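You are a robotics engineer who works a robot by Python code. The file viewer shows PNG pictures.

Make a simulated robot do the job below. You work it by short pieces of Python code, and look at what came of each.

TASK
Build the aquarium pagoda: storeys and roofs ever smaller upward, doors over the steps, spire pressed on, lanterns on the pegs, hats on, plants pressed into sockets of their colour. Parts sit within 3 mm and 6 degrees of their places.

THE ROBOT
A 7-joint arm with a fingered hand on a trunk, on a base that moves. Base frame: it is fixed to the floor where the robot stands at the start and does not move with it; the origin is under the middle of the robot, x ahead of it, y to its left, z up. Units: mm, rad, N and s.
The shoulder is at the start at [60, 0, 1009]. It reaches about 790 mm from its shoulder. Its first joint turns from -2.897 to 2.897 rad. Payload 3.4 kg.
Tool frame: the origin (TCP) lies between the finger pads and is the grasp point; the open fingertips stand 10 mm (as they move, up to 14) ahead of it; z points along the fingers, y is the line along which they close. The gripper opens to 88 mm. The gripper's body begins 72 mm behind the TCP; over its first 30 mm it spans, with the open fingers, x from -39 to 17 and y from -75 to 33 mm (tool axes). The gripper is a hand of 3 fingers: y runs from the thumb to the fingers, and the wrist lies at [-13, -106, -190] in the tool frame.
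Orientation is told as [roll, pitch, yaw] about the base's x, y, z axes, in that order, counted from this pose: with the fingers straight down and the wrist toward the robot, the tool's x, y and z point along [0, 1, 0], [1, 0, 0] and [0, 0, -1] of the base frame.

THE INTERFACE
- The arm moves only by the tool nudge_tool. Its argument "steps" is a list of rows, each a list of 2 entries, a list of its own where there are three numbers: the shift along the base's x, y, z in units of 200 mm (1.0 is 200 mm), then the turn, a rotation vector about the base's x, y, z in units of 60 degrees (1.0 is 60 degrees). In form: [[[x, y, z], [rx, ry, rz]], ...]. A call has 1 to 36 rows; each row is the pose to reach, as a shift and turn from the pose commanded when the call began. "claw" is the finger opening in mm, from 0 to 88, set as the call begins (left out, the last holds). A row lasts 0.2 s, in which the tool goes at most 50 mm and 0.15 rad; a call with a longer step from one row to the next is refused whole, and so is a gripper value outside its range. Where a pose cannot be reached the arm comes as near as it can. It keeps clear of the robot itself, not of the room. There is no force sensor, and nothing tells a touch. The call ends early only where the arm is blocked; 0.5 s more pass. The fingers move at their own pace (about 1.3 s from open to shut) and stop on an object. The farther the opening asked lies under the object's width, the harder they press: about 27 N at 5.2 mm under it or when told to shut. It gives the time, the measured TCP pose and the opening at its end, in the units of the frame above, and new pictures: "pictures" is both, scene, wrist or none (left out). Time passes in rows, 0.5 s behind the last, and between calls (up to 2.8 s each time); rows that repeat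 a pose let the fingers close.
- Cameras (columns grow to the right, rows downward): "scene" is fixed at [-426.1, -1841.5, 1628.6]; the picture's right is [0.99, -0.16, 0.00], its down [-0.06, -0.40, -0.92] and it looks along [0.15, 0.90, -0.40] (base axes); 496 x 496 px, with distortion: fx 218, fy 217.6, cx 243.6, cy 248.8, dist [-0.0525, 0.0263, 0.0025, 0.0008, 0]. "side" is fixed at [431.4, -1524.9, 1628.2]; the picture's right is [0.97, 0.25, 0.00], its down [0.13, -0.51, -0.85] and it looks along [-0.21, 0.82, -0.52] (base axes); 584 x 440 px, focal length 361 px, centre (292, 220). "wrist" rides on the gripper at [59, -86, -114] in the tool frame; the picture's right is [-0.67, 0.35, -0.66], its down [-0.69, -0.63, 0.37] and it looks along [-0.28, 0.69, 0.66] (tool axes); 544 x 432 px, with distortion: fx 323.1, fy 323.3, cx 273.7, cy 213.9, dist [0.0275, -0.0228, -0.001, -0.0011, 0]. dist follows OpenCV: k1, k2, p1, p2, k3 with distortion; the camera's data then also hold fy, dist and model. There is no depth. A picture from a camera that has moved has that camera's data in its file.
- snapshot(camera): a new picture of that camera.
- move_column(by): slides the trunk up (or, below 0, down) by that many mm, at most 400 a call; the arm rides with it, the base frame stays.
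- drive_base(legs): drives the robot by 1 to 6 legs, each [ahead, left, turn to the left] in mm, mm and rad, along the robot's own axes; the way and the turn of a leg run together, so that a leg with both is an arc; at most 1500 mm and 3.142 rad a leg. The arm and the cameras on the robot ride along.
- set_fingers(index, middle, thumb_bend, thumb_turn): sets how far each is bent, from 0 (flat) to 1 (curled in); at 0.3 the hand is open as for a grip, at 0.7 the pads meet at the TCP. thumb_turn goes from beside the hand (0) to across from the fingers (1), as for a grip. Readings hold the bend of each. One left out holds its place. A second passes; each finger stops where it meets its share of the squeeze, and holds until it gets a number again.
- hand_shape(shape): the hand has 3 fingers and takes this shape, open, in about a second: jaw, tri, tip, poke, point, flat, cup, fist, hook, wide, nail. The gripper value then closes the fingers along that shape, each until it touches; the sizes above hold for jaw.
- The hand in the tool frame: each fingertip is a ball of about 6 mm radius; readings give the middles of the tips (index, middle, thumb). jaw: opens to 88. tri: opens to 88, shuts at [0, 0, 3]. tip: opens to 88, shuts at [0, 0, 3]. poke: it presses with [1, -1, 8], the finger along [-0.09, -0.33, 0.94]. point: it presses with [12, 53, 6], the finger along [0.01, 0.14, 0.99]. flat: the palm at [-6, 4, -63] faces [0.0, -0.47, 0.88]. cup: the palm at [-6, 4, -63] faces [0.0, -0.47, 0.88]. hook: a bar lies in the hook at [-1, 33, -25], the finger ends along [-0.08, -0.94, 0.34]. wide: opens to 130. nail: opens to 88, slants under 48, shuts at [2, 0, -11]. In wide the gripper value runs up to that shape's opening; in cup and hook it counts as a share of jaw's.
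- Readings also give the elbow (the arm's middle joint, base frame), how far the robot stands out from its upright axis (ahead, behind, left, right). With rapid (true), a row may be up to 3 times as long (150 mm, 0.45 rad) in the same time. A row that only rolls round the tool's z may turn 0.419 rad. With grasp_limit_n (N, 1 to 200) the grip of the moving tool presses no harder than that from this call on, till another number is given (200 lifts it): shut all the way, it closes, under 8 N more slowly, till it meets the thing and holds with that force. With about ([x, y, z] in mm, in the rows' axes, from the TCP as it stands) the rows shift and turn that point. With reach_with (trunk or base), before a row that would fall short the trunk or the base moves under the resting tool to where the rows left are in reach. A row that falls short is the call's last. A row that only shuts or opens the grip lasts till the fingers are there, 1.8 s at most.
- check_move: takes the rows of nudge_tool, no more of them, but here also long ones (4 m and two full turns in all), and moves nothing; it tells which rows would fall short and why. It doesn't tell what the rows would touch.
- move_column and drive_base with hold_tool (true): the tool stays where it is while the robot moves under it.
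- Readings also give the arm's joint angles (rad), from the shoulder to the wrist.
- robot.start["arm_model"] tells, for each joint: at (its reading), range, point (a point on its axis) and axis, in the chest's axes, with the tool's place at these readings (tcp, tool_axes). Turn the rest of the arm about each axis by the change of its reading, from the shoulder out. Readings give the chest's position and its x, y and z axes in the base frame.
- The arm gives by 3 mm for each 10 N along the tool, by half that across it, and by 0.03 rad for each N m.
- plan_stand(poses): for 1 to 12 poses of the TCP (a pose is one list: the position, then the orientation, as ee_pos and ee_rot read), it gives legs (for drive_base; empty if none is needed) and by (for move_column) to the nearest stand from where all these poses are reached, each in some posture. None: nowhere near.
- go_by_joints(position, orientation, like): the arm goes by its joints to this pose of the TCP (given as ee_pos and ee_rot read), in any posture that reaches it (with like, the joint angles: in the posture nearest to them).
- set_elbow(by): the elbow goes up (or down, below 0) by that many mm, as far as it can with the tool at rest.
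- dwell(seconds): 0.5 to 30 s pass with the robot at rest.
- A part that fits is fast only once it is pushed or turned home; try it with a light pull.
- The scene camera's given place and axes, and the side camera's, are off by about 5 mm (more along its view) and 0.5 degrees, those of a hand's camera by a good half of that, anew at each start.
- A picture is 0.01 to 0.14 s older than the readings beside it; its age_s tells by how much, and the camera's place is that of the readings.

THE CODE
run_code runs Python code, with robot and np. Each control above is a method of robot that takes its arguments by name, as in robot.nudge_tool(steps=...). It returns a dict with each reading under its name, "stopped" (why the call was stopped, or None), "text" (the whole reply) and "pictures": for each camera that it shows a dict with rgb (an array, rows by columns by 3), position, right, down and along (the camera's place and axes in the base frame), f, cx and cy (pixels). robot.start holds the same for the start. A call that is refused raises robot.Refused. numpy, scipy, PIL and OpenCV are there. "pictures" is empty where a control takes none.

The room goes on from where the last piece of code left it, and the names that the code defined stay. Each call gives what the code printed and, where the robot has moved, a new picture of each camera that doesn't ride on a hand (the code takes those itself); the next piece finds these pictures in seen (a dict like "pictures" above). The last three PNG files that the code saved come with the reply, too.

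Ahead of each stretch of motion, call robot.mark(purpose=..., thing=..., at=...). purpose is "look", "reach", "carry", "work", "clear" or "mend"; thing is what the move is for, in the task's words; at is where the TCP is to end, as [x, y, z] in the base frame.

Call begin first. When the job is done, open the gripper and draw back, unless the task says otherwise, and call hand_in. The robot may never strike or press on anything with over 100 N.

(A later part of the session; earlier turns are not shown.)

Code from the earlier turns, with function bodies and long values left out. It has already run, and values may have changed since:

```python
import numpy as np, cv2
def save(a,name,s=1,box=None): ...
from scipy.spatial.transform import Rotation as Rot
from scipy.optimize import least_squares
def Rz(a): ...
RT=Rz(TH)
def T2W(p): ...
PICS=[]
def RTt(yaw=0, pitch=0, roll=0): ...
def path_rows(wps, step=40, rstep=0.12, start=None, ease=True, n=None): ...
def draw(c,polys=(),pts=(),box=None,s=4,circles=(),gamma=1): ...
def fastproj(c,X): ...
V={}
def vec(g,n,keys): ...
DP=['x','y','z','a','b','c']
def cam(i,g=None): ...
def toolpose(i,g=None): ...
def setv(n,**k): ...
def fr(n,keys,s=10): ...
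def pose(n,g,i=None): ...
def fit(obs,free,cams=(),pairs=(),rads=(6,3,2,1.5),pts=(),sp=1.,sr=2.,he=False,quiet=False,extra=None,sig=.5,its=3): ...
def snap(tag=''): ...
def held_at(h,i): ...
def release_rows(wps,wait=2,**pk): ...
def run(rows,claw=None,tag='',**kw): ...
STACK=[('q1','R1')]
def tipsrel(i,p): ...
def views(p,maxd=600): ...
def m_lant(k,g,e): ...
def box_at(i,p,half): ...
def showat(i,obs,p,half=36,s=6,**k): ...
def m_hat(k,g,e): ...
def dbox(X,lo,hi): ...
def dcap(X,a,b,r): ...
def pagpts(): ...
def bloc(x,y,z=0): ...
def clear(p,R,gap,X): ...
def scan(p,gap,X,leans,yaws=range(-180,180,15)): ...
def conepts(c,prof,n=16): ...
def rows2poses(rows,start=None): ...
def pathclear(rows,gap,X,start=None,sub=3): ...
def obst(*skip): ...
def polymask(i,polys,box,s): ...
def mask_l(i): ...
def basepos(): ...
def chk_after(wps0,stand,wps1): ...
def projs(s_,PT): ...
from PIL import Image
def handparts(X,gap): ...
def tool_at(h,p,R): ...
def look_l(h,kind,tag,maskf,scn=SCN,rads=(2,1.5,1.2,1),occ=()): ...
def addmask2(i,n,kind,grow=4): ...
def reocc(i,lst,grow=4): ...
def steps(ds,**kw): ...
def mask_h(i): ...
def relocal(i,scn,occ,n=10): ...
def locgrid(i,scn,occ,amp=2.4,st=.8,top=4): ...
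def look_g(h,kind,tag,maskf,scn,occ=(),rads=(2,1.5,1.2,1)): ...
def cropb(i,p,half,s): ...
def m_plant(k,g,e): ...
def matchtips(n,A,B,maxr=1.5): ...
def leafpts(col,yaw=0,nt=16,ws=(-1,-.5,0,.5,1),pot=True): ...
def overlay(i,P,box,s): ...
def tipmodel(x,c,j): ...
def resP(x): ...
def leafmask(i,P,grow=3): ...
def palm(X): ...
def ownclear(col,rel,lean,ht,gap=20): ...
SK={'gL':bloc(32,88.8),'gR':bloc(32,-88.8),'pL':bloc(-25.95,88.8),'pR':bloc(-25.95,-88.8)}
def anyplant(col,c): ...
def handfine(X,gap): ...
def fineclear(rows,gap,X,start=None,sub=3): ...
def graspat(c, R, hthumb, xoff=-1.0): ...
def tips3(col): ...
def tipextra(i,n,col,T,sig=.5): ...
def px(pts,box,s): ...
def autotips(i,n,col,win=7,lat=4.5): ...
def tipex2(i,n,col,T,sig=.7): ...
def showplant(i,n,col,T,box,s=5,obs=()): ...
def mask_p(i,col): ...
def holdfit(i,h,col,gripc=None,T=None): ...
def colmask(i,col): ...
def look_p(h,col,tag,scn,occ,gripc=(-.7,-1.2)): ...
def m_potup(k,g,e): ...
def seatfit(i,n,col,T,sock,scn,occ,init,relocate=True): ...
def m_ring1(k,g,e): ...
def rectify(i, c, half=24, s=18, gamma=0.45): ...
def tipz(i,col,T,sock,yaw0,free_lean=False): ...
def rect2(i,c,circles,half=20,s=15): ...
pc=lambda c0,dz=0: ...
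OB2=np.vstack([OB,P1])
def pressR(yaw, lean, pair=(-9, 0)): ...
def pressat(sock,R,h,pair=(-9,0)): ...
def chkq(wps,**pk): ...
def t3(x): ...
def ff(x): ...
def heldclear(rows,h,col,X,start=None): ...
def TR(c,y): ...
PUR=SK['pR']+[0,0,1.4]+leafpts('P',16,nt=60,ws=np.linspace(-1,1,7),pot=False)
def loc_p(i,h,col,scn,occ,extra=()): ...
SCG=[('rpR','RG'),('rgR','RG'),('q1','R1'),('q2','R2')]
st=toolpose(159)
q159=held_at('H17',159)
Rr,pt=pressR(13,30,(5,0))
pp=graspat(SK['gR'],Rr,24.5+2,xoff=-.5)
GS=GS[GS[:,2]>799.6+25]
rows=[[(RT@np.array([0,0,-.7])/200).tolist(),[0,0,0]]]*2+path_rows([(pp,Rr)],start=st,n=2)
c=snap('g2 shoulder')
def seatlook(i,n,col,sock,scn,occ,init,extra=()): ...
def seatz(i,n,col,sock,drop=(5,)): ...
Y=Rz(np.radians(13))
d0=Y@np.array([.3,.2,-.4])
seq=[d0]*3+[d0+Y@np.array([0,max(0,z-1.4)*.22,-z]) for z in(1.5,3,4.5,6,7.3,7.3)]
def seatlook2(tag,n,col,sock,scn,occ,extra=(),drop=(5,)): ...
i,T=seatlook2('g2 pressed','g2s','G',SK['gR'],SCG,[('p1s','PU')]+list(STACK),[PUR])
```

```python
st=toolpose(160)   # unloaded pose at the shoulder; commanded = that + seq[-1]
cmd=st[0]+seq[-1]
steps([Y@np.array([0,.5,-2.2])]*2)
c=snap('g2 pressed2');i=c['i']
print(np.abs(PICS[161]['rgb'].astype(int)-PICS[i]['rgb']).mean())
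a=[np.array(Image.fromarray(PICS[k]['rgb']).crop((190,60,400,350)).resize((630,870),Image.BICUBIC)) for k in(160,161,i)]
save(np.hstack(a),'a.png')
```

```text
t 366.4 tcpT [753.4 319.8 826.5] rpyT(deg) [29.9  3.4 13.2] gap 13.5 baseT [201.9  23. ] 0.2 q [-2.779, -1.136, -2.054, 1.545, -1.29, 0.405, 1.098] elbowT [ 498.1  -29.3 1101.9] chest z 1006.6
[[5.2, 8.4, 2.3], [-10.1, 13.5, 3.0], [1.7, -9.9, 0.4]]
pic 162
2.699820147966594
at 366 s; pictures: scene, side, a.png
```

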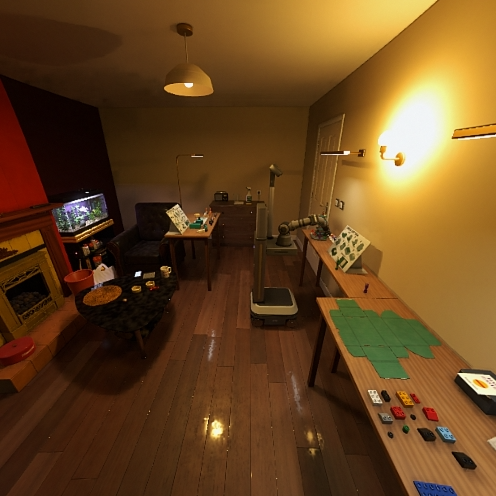

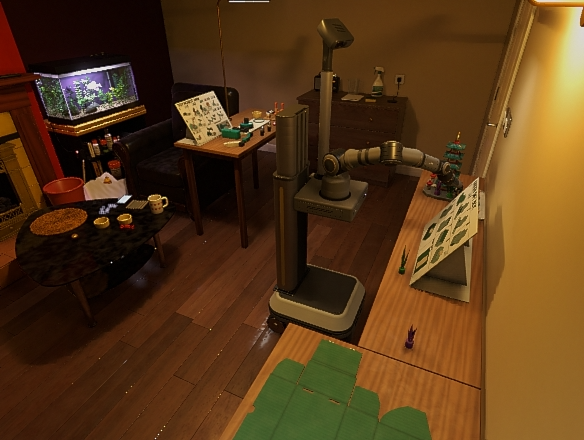

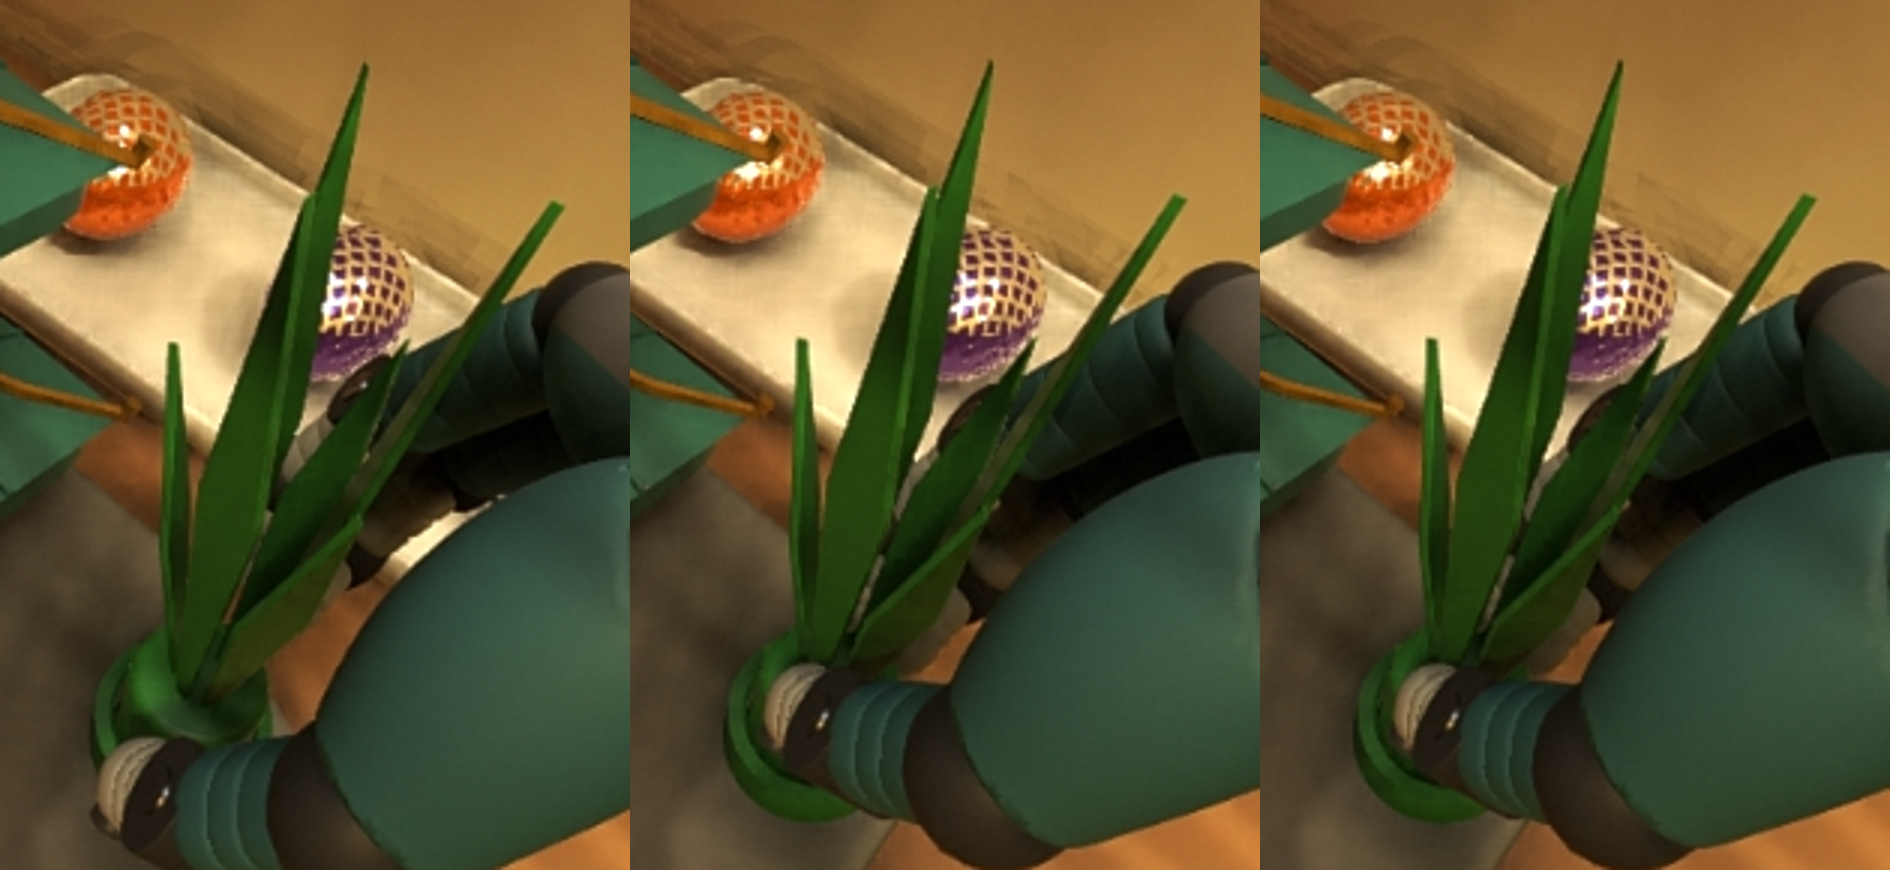

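```python
tot=seq[-1]+Y@np.array([0,.5,-2.2])
up=-tot+[0,0,1.0]
steps([up*.5,up])
stt=(st[0]+[0,0,1.0],st[1]);Rw=RTt(13,0,30.5);pw=graspat(SK['gR'],Rw,19.3)
print((pw-SK['gR']+np.array([[4.9,14,4],[-8.6,14,3.4],[0,-16,2.8]])@Rw.T)@Y)
robot.mark(purpose='work',thing='green plant',at=T2W(pw).tolist())
run(release_rows([(pw,Rw)],wait=2,start=stt,n=2),claw=29)
i,T=seatlook2('g2 wall','g2s','G',SK['gR'],SCG,[('p1s','PU')]+list(STACK),[PUR])
save(showplant(i,'g2s','G',T,(0,0,420,432),s=2.5,obs=SCG),'a.png')
```

```text
t 367.2 tcpT [754.3 319.3 827.1] rpyT(deg) [29.5  4.  13.2] gap 12.4 baseT [201.9  23. ] 0.2 q [-2.775, -1.131, -2.046, 1.548, -1.281, 0.421, 1.093] elbowT [ 495.   -28.7 1104.7] chest z 1006.6
[[5.2, 8.4, 2.3], [-10.1, 13.5, 3.0], [-0.1, -10.5, 2.0]]
[[ 14.    5.7  20.7]
 [ 14.   -6.2  14.3]
 [-16.    0.9  19.2]]
t 369.3 tcpT [752.1 318.6 819.7] rpyT(deg) [30.3  0.1 13. ] gap 27.7 baseT [201.9  23. ] 0.2 q [-2.789, -1.072, -2.133, 1.614, -1.433, 0.278, 1.279] elbowT [ 494.   -25.7 1111.9] chest z 1004.6
pic 163
loc [61, 61, 59, 57] [-0.1 -0.3  1.1 -0.4  0.5  1.5] 3.0s
163 tips [0, 1, 4] plant - socket [ 0.5  0.2 -0.2] lean [0.3 0. ] tip rms 0.58 tcp z 21.0
tips rel. to the part (ahead,left,up) [[20.7, 6.7, 20.0], [20.2, -7.0, 13.5], [-20.6, 0.7, 18.2]] tcp [ 0.3 -0.3 21. ]
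box (0, 0, 420, 432) s 2.5
at 369 s; pictures: scene, side, a.png
```

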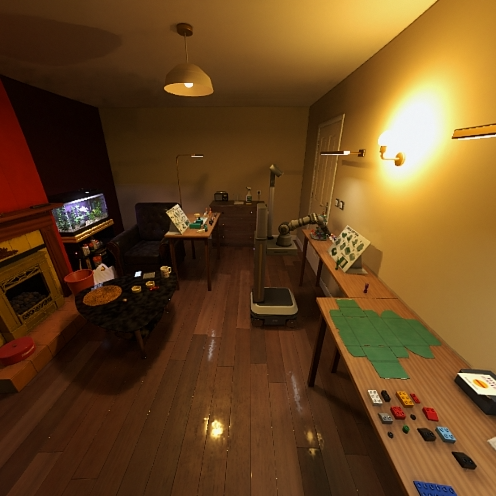

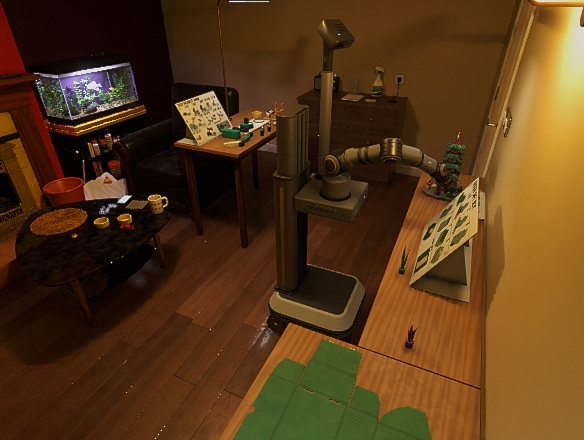

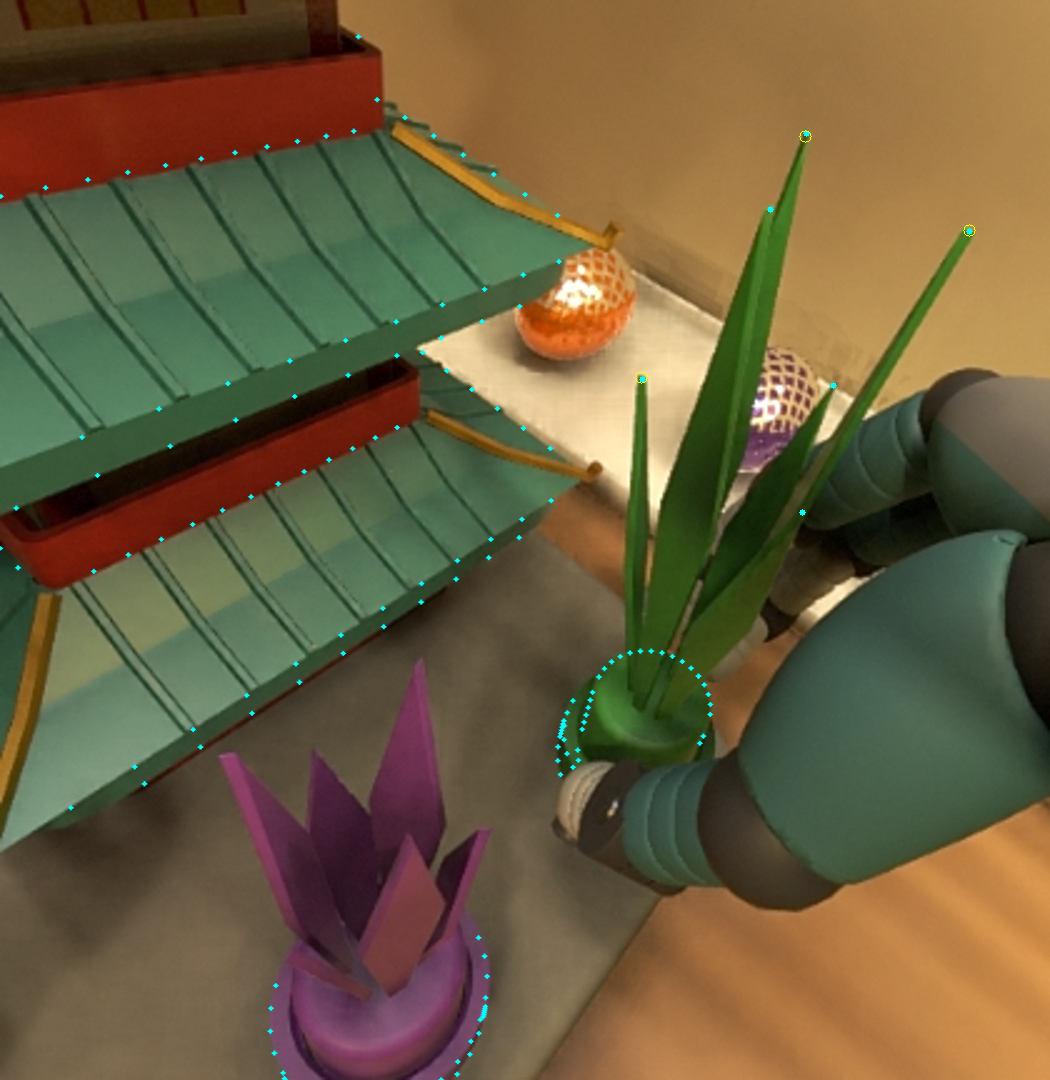

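```python
robot.mark(purpose='work',thing='green plant',at=T2W(pw+[0,0,4]).tolist())
steps([(0,0,.5)]*4+[(0,0,2),(0,0,3.5),(0,0,4.8)],claw=14,grasp_limit_n=2)
i,T=seatlook2('g2 pulled','g2s','G',SK['gR'],SCG,[('p1s','PU')]+list(STACK),[PUR])
a=[np.array(Image.fromarray(PICS[k]['rgb']).crop((190,30,400,350)).resize((630,960),Image.BICUBIC)) for k in(159,163,i)]
save(np.hstack(a),'a.png')
```

```text
t 371.4 tcpT [754.  318.5 825. ] rpyT(deg) [30.4 -0.1 12.9] gap 17.1 baseT [201.9  23. ] 0.2 q [-2.759, -1.114, -2.068, 1.607, -1.468, 0.332, 1.267] elbowT [ 494.   -32.4 1105.5] chest z 1005.1
[[4.6, 14.3, 2.7], [-8.7, 15.2, 3.1], [-0.6, -15.7, 3.1]]
pic 164
loc [64, 57, 64, 60] [-0.8 -0.3  1.5  5.9 -0.5  1.1] 2.9s
164 tips [] plant - socket [-0.5 -0.1  3. ] lean [6.7 0.8] tip rms 0.0 tcp z 26.9
tips rel. to the part (ahead,left,up) [[15.0, 4.8, 26.9], [15.9, -6.4, 19.8], [-15.0, 0.6, 23.9]] tcp [ 0.7 -0.5 26.9]
at 371 s; pictures: scene, side, a.png
```

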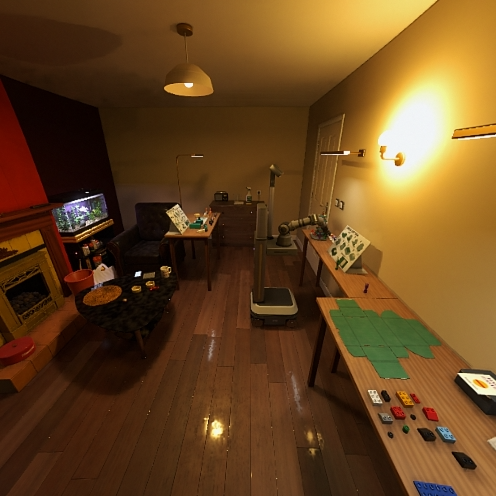

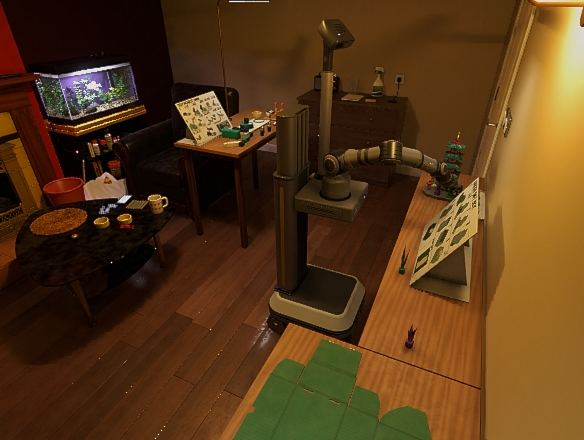

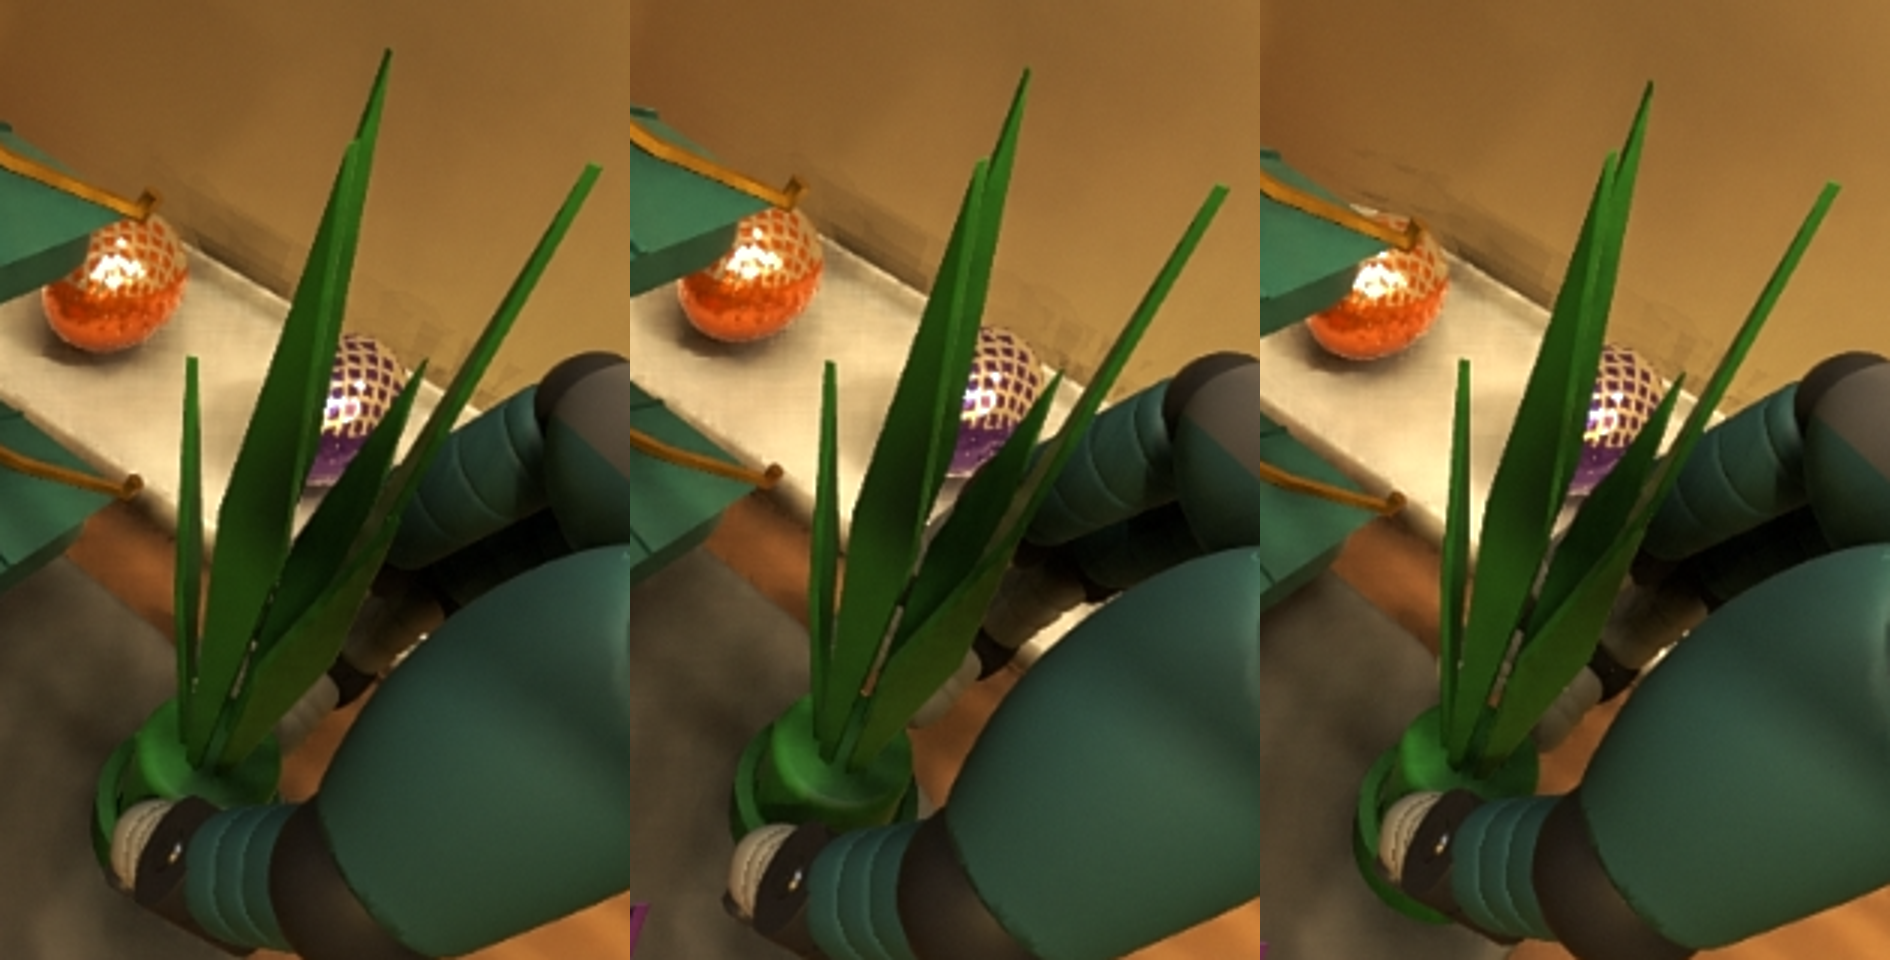

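```python
ims=[]
for k in(159,160,162,163,164):
    q,Rq=(held_at('H17',159) if k in(159,164) else (SK['gR'],q159[1]))
    if k==164: q,Rq=held_at('H17',164)
    u=fastproj(cam(k),q+tips3('G')@Rq.T);row=[]
    for j in range(6):
        x,y=u[j].round().astype(int);b=(x-14,y-14,x+14,y+14)
        im=np.array(Image.fromarray(PICS[k]['rgb']).crop(b).resize((280,280),Image.BICUBIC)).astype(float)
        im=(255*(im/im.max())**.7).astype('u1');cv2.putText(im,'%d j%d %d,%d'%(k,j,b[0],b[1]),(4,16),0,.5,(255,255,255),1);row.append(im)
    ims.append(np.hstack(row))
save(np.vstack(ims),'a.png')
```

```text
at 371 s; pictures: a.png
```

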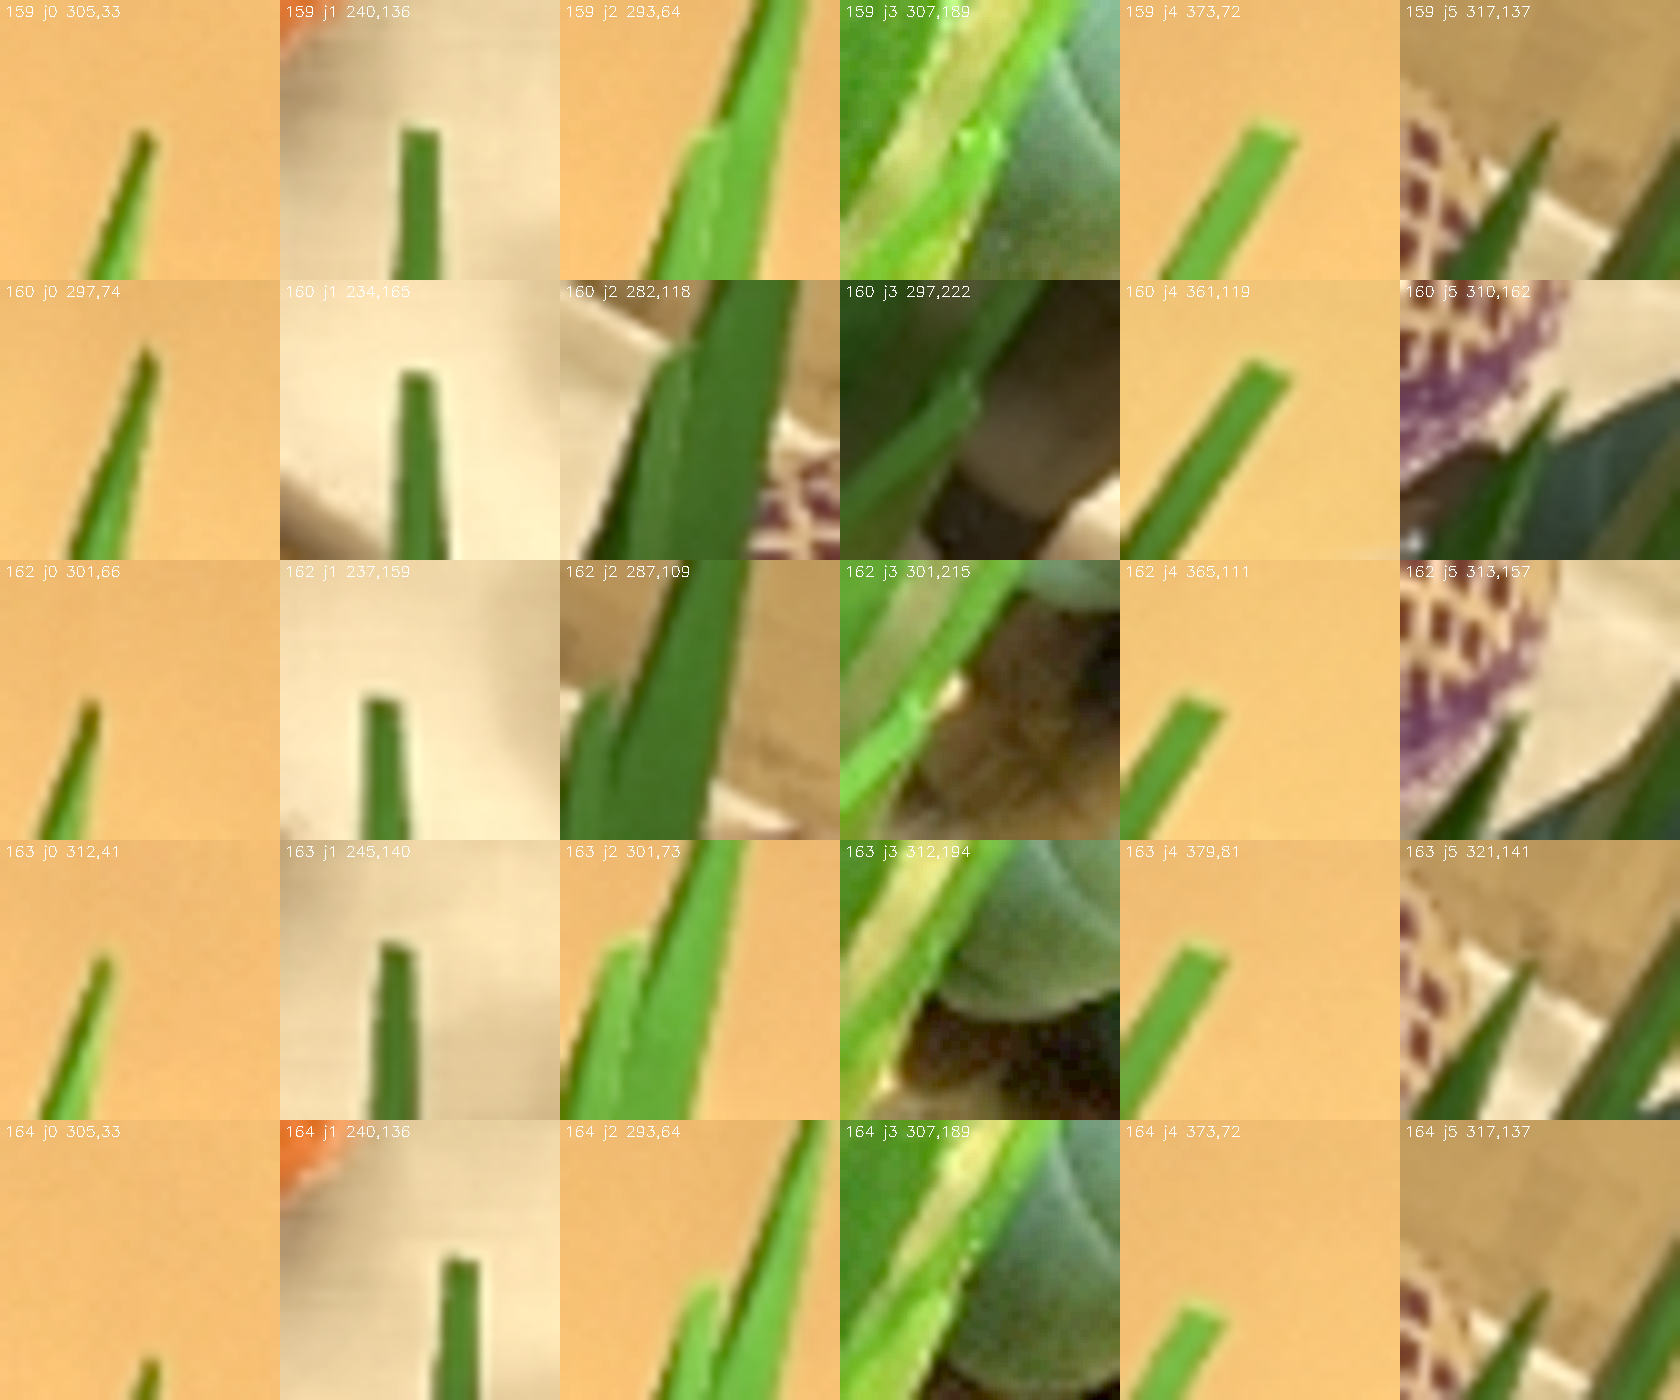

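```python
def tipclicks(k,boxes,clicks,row):
    return {j:np.array(boxes[j])+(np.array(c)-[280*j,280*row])/10-.5 for j,c in clicks.items()}
TC={159:tipclicks(159,[(305,33),(240,136),(293,64),(307,189),(373,72),(317,137)],{0:(147,130),1:(421,128),2:(714,125),4:(1276,128),5:(1556,121)},0),
160:tipclicks(160,[(297,74),(234,165),(282,118),(297,222),(361,119),(310,162)],{0:(150,350),1:(417,371),2:(680,347),4:(1274,366),5:(1563,392)},1),
162:tipclicks(162,[(301,66),(237,159),(287,109),(301,215),(365,111),(313,157)],{0:(93,700),1:(381,697),2:(603,688),4:(1206,703),5:(1521,713)},2),
163:tipclicks(163,[(312,41),(245,140),(301,73),(312,194),(379,81),(321,141)],{0:(106,955),1:(398,943),2:(627,940),4:(1207,952),5:(1536,957)},3),
164:tipclicks(164,[(305,33),(240,136),(293,64),(307,189),(373,72),(317,137)],{0:(153,1358),1:(461,1257),2:(708,1283),4:(1208,1311),5:(1548,1288)},4)}
def trackBA(ref,ks,mask,zguess=830,nf=160):
    g=lambda k:cv2.cvtColor((255*(PICS[k]['rgb']/255.)**.7).astype('u1'),cv2.COLOR_RGB2GRAY)
    p0=cv2.goodFeaturesToTrack(g(ref),nf,.02,8,mask=mask);obs={ref:(p0[:,0],np.ones(len(p0),bool))}
    for k in ks:
        if k==ref: continue
        a=dict(winSize=(13,13),maxLevel=3,criteria=(3,50,.005))
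        p1,s,_=cv2.calcOpticalFlowPyrLK(g(ref),g(k),p0,None,**a);pb,s2,_=cv2.calcOpticalFlowPyrLK(g(k),g(ref),p1,None,**a)
        ok=(s[:,0]>0)&(s2[:,0]>0)&(np.linalg.norm(pb-p0,axis=2)[:,0]<.25)&(p1[:,0].min(1)>5)&(p1[:,0,1]<426);obs[k]=(p1[:,0],ok)
    c0=cam(ref);tp_,Rt=toolpose(ref);cp=tp_+Rt@np.array([59,-86,-114.])
    # rays by inverting the projection
    D=[]
    for u in p0[:,0]:
        w0=Rt@np.array([-.28,.69,.66]);e1=Rt@np.array([-.67,.35,-.66]);e2=Rt@np.array([-.69,-.63,.37]);x=(u-[273.7,213.9])/323.
        for it in range(4): x=x+(u-fastproj(c0,(cp+150*(w0+x[0]*e1+x[1]*e2))[None])[0])/323.
        D.append(w0+x[0]*e1+x[1]*e2)
    D=np.array(D);n=len(D);oth=[k for k in ks if k!=ref]
    def res(x):
        G=dict(V);P=cp+D*(150/x[:n])[:,None];r=[(x[:n]-1)/.6]
        for m,k in enumerate(oth):
            v=x[n+6*m:n+6*m+6]
            for s_,a in zip(DP,v): G['c%d.%s'%(k,s_)]=a
            e=(fastproj(cam(k,G),P)-obs[k][0])*obs[k][1][:,None];r+=[e.ravel()/.15,(v-vec(V,'c%d'%ref,DP))/[.8,.8,.8,4,4,4]]
        return np.concatenate(r)
    x0=np.r_[np.ones(n),np.tile(vec(V,'c%d'%ref,DP),len(oth))]
    r=least_squares(res,x0,loss='soft_l1',max_nfev=40);r=least_squares(res,r.x,loss='cauchy',max_nfev=30)
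    for m,k in enumerate(oth):
        for s_,a in zip(DP,r.x[n+6*m:n+6*m+6]): V['c%d.%s'%(k,s_)]=float(a)
        P=cp+D*(150/r.x[:n])[:,None];e=np.linalg.norm(fastproj(cam(k),P)-obs[k][0],axis=1)[obs[k][1]]
        print(k,obs[k][1].sum(),'median err %.2f'%np.median(e),r.x[n+6*m:n+6*m+6].round(1))
    return P
m=np.zeros((432,544),'u1');m[:,:235]=255;m[:150,:255]=255
P=trackBA(160,[157,158,159,160,161,162,163,164],m)
def tipfit(k,T,col,sock,yaw0):
    js=sorted(T);U=np.array([T[j] for j in js])
    def f(x):
        R=Rot.from_rotvec(np.radians([x[2],x[3],0])).as_matrix()@Rz(np.radians(x[1]))
        return np.r_[(fastproj(cam(k),sock+[x[4],x[5],x[0]]+tips3(col)[js]@R.T)-U).ravel()/.4,(x[4:6]+R[:2,2]*4)/.35]
    r=least_squares(f,[1,yaw0,0,0,0,0]);C=np.linalg.inv(r.jac.T@r.jac);R=Rot.from_rotvec(np.radians([r.x[2],r.x[3],0])).as_matrix()
    print(k,'z %.2f(%.2f) yaw %.1f'%(r.x[0],C[0,0]**.5,r.x[1]),'lean',np.degrees(R[:2,2]).round(2),'xy',r.x[4:6].round(2),'rms %.2f'%np.sqrt(np.mean((r.fun[:-2]*.4)**2)),'tcp z %.1f'%(toolpose(k)[0][2]-sock[2]))
for k in TC: tipfit(k,TC[k],'G',SK['gR'],50)
```

```text
157 51 median err 1.09 [-2.8 -3.1  3.1  1.5 -2.8 -0.1]
158 56 median err 0.73 [-1.1 -1.9  0.7  0.6 -5.  -1.8]
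159 26 median err 1.18 [-2.6 -1.   1.8  2.  -1.5  1.7]
161 102 median err 0.78 [-0.8 -0.4  1.7  0.3 -5.  -3.8]
162 101 median err 0.74 [-0.7 -0.7  1.6  1.5 -5.1 -2.8]
163 38 median err 0.60 [-3.4 -2.7  2.3  2.4 -2.5  0.5]
164 43 median err 0.70 [-2.8 -0.7  2.2  1.6 -4.2  0.4]
159 z 4.08(0.12) yaw 50.7 lean [-0.2 -1. ] xy [-0.3 -0.9] rms 0.53 tcp z 23.3
160 z 2.22(0.17) yaw 48.8 lean [-0.2 -0.5] xy [-0.  -0.1] rms 0.28 tcp z 28.6
162 z 2.07(0.17) yaw 48.1 lean [-0.5 -0.4] xy [-0.3 -0.3] rms 0.28 tcp z 28.8
163 z 1.45(0.13) yaw 48.0 lean [-0.8 -0.6] xy [-0.4 -0.7] rms 0.49 tcp z 22.5
164 z 4.51(0.13) yaw 47.9 lean [2.5 1. ] xy [-0.3 -0.6] rms 0.37 tcp z 27.8
at 371 s; pictures: none, as the robot has not moved
```

```python
def trackBA(ref,ks,mask,nf=140,show_=False):
    g=lambda k:cv2.GaussianBlur(cv2.cvtColor((255*(PICS[k]['rgb']/255.)**.7).astype('u1'),cv2.COLOR_RGB2GRAY),(0,0),.7)
    G0=g(ref);p0=cv2.goodFeaturesToTrack(G0,nf,.03,7,mask=mask,blockSize=7);obs={}
    gx=cv2.Sobel(G0.astype('f4'),-1,1,0)/8;gy=cv2.Sobel(G0.astype('f4'),-1,0,1)/8;bx=lambda a:cv2.blur(a,(11,11))
    A,B,C=bx(gx*gx),bx(gx*gy),bx(gy*gy);W=[]
    for x,y in p0[:,0].astype(int):
        e,v=np.linalg.eigh([[A[y,x],B[y,x]],[B[y,x],C[y,x]]]);W.append((v*np.minimum((e/e.max())**1*np.sqrt(e.max())/6,1)).T)
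    W=np.array(W)
    for k in ks:
        if k==ref: continue
        a=dict(winSize=(11,11),maxLevel=3,criteria=(3,50,.005))
        p1,s,er=cv2.calcOpticalFlowPyrLK(G0,g(k),p0,None,**a);pb,s2,_=cv2.calcOpticalFlowPyrLK(g(k),G0,p1,None,**a)
        ok=(s[:,0]>0)&(s2[:,0]>0)&(np.linalg.norm(pb-p0,axis=2)[:,0]<.3)&(p1[:,0].min(1)>5)&(p1[:,0,1]<426);obs[k]=(p1[:,0],ok)
    c0=cam(ref);tp_,Rt=toolpose(ref)
    cp=np.array(c0['position']) if False else None
    # camera centre and rays from the projection itself
    e3=Rt@np.array([-.28,.69,.66]);e1=Rt@np.array([-.67,.35,-.66]);e2=Rt@np.array([-.69,-.63,.37]);cp=tp_+Rt@np.array([59,-86,-114.])
    def back(U,d):
        x=(U-[273.7,213.9])/323.
        for it in range(6): x=x+(U-fastproj(c0,cp+d*(e3+x[:,:1]*e1+x[:,1:]*e2)))/323.
        return cp+d*(e3+x[:,:1]*e1+x[:,1:]*e2)
    Pa,Pb=back(p0[:,0].astype(float),100.),back(p0[:,0].astype(float),200.);n=len(Pa);oth=[k for k in ks if k!=ref]
    pts=lambda x:Pa+(Pb-Pa)*((150/x[:n]-100)/100)[:,None]
    def res(x):
        G=dict(V);P=pts(x);r=[(x[:n]-1)/1.5]
        for m,k in enumerate(oth):
            v=x[n+6*m:n+6*m+6]
            for s_,a in zip(DP,v): G['c%d.%s'%(k,s_)]=a
            e=np.einsum('nij,nj->ni',W,fastproj(cam(k,G),P)-obs[k][0])*obs[k][1][:,None];r+=[e.ravel()/.15,(v-vec(V,'c%d'%ref,DP))/[1,1,1,5,5,5]*.7]
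        return np.concatenate(r)
    x=np.r_[np.ones(n),np.tile(vec(V,'c%d'%ref,DP),len(oth))]
    for sc_ in(6,2,1):
        for it in range(5):
            r0=res(x);w=1/np.sqrt(1+(r0/sc_)**2);J=np.empty((len(r0),len(x)))
            dx=np.zeros(len(x));dx[:n]=1e-4;rd=(res(x+dx)-r0)/1e-4
            idx=np.concatenate([np.arange(n)]+[np.r_[np.repeat(np.arange(n),2),[-1]*6] for k in oth]);J[:,:n]=(idx[:,None]==np.arange(n))*rd[:,None]
            blk=np.concatenate([[-1]*n]+[[m]*(2*n+6) for m in range(len(oth))])
            for a in range(6):
                dx=np.zeros(len(x));dx[n+a::6]=1e-3;rd=(res(x+dx)-r0)/1e-3
                for m in range(len(oth)): J[:,n+6*m+a]=rd*(blk==m)
            x=x-np.linalg.lstsq(J*w[:,None],r0*w,rcond=None)[0];x[:n]=np.clip(x[:n],.15,4)
    P=pts(x)
    for m,k in enumerate(oth):
        for s_,a in zip(DP,x[n+6*m:n+6*m+6]): V['c%d.%s'%(k,s_)]=float(a)
        e=np.linalg.norm(np.einsum('nij,nj->ni',W,fastproj(cam(k),P)-obs[k][0]),axis=1)[obs[k][1]]
        print(k,obs[k][1].sum(),'median err %.2f'%np.median(e),x[n+6*m:n+6*m+6].round(1))
    return P,p0[:,0]
P,p0=trackBA(160,[157,158,159,160,161,162,163,164],m);print(vec(V,'c160',DP))
for k in TC: tipfit(k,TC[k],'G',SK['gR'],50)
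save(draw(PICS[160],pts=p0,s=2),'a.png')
```

```text
157 41 median err 0.26 [-1.2 -1.9  1.6  2.2 -0.6  2.1]
158 57 median err 0.20 [ 1.  -1.4 -0.3  3.   1.8  0. ]
159 28 median err 0.37 [-1.3  0.2  0.8  3.  -1.   2.1]
161 85 median err 0.17 [ 0.6 -0.2  0.7  2.7 -1.8 -0.9]
162 87 median err 0.17 [ 0.6 -0.4  0.6  3.3 -1.6 -0.8]
163 30 median err 0.28 [-2.  -1.3  1.4  2.  -2.7 -0.1]
164 41 median err 0.17 [-1.1 -0.1  1.3  3.4  0.1  0.7]
[-0.8 -0.9  0.8  3.3  0.1  1.3]
159 z 3.08(0.12) yaw 50.7 lean [ 0.1 -0.7] xy [ 0.1 -0.3] rms 0.38 tcp z 22.2
160 z 2.22(0.17) yaw 48.8 lean [-0.2 -0.5] xy [-0.  -0.1] rms 0.28 tcp z 28.6
162 z 0.97(0.17) yaw 48.3 lean [-0.2 -0.3] xy [-0.1  0.1] rms 0.19 tcp z 27.6
163 z 0.59(0.13) yaw 48.0 lean [-0.5 -0.3] xy [ 0.1 -0.1] rms 0.37 tcp z 21.5
164 z 3.45(0.13) yaw 48.0 lean [3.1 1.2] xy [ 0.1 -0.2] rms 0.33 tcp z 26.6
at 371 s; pictures: a.png
```

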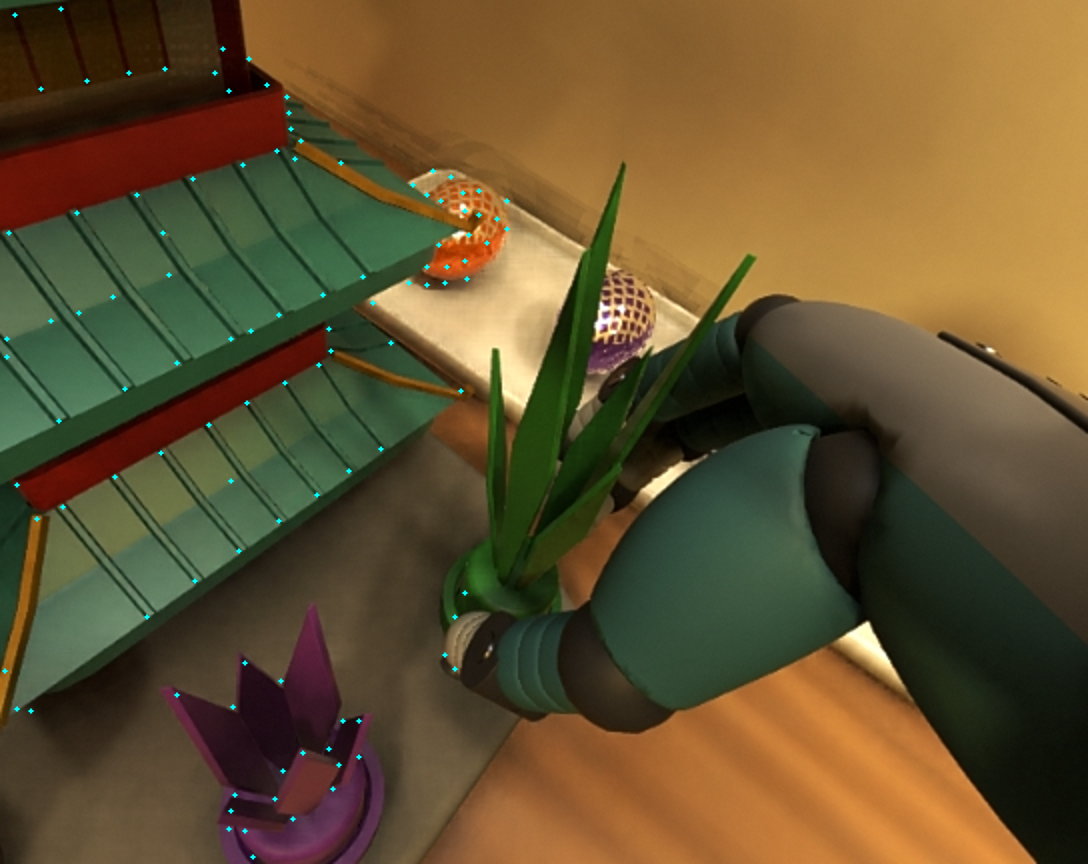

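```python
st=toolpose(164);pp=toolpose(160)[0].copy()+Y@np.array([.3,.2,0]);Rr=toolpose(160)[1]
robot.mark(purpose='mend',thing='green plant',at=T2W(pp-[0,0,1.5]).tolist())
rows=[[(RT@np.array([0,0,-1.2])/200).tolist(),[0,0,0]]]*2+path_rows([(pp,Rr)],start=st,n=2)
run(rows,claw=27,grasp_limit_n=12)
c=snap('g2 shoulder again');i=c['i']
for s_,a in zip(DP,vec(V,'c160',DP)): V['c%d.%s'%(i,s_)]=float(a)
trackBA(160,[157,158,160,163,i],m);tipsrel(i,SK['gR'])
def tipsheet(ks,col,sock,yaw):
    ims=[];BX={}
    for k in ks:
        u=fastproj(cam(k),sock+[0,0,1.2]+tips3(col)@Rz(np.radians(yaw)).T);row=[];BX[k]=[]
        for j in range(6):
            x,y=u[j].round().astype(int);b=(x-14,y-14,x+14,y+14);BX[k].append(b[:2])
            im=np.array(Image.fromarray(PICS[k]['rgb']).crop(b).resize((280,280),Image.BICUBIC)).astype(float)
            im=(255*(im/max(im.max(),1))**.7).astype('u1');cv2.putText(im,'%d j%d'%(k,j),(4,16),0,.5,(255,255,255),1);row.append(im)
        ims.append(np.hstack(row))
    save(np.vstack(ims),'t.png');return BX
BX=tipsheet([160,i],'G',SK['gR'],48.5)
```

```text
t 372.7 tcpT [753.6 318.6 826.4] rpyT(deg) [29.3  3.8 12.9] gap 24.9 baseT [201.9  23. ] 0.2 q [-2.756, -1.159, -2.005, 1.552, -1.344, 0.452, 1.119] elbowT [ 496.9  -33.  1098.9] chest z 1005.0
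pic 165
157 41 median err 0.27 [-1.2 -1.7  1.6  1.8 -0.5  2.4]
158 57 median err 0.20 [ 1.  -1.4 -0.2  2.8  2.   0. ]
163 30 median err 0.24 [-2.1 -1.3  1.4  1.7 -3.2 -0.3]
165 97 median err 0.12 [-0.9 -1.4  0.5  3.5  0.7  1.9]
tips rel. to the part (ahead,left,up) [[18.6, 5.8, 26.7], [19.4, -7.9, 20.8], [-20.5, -0.5, 26.9]] tcp [ 0.2 -1.3 28.5]
at 373 s; pictures: scene, side, t.png
```

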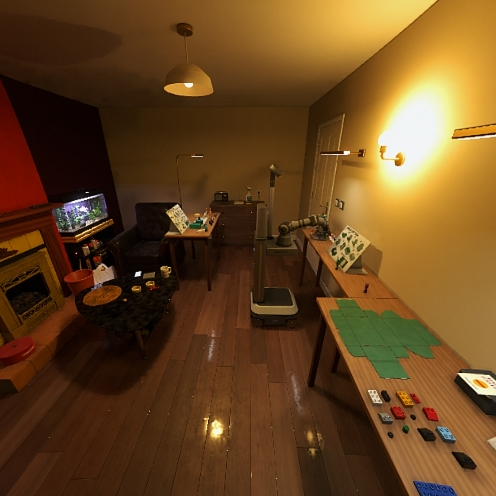

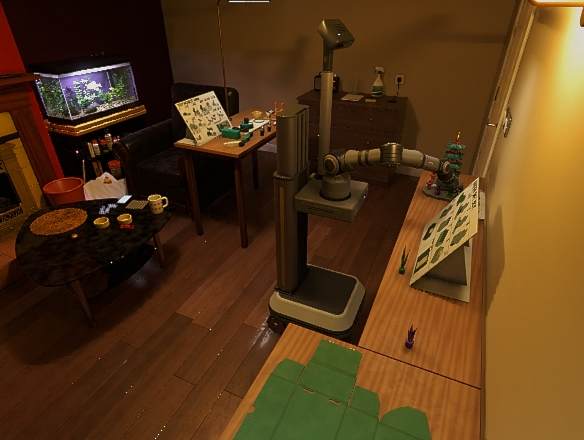

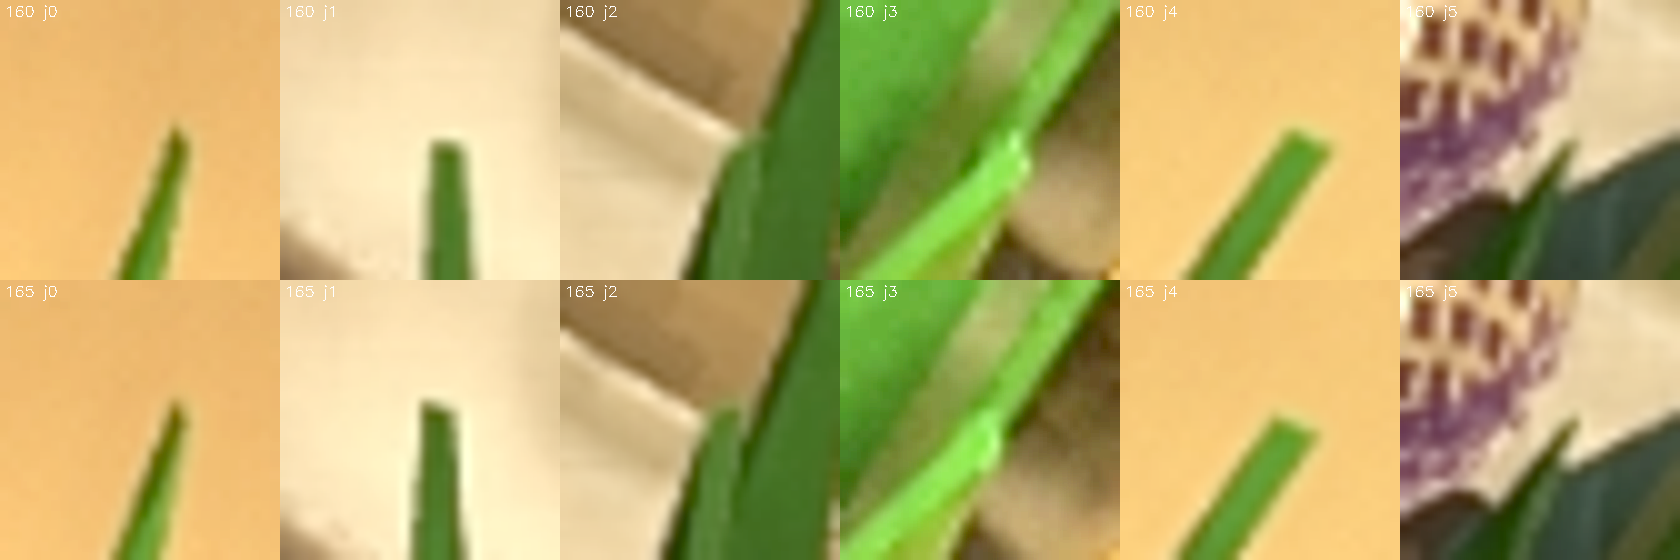

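```python
TC[165]=tipclicks(165,BX[165],{0:(179,402),1:(438,404),2:(724,409),3:(990,415),4:(1297,424),5:(1577,419)},1)
tipfit(165,TC[165],'G',SK['gR'],48)
robot.mark(purpose='mend',thing='green plant',at=T2W(toolpose(165)[0]-[0,0,1.5]).tolist())
d0=Y@np.array([.2,.2,-.2])
seq=[d0]*3+[d0+Y@np.array([0,max(0,z-1.4)*.22,-z]) for z in(2,4,6,8,9.5,9.5)]
steps(seq,claw=10,grasp_limit_n=12)
c=snap('g2 pressed again');i=c['i']
for s_,a in zip(DP,vec(V,'c160',DP)): V['c%d.%s'%(i,s_)]=float(a)
trackBA(160,[157,158,160,163,i],m);tipsrel(i,SK['gR'])
BX=tipsheet([162,i],'G',SK['gR'],48.5)
```

```text
165 z 2.00(0.15) yaw 47.1 lean [-0.3 -0.3] xy [0.4 0.1] rms 0.40 tcp z 28.5
t 375.5 tcpT [753.7 318.7 826.7] rpyT(deg) [29.7  3.3 13. ] gap 12.5 baseT [201.9  23. ] 0.2 q [-2.761, -1.162, -2.014, 1.552, -1.356, 0.435, 1.133] elbowT [ 497.8  -34.4 1096.4] chest z 1004.5
[[5.3, 9.5, 2.9], [-8.9, 13.2, 2.8], [0.9, -9.9, 1.9]]
pic 166
157 41 median err 0.27 [-1.1 -1.6  1.5  1.9 -0.5  2.6]
158 57 median err 0.20 [ 1.1 -1.4 -0.2  3.   1.9 -0. ]
163 30 median err 0.25 [-2.  -1.3  1.5  1.9 -3.5 -0.3]
166 78 median err 0.30 [-1.2 -1.   0.1  0.3  1.3 -1.2]
tips rel. to the part (ahead,left,up) [[9.4, 5.1, 27.2], [12.7, -7.2, 20.0], [-10.1, 0.8, 27.0]] tcp [-0.1 -0.9 27.7]
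at 376 s; pictures: scene, side, t.png
```

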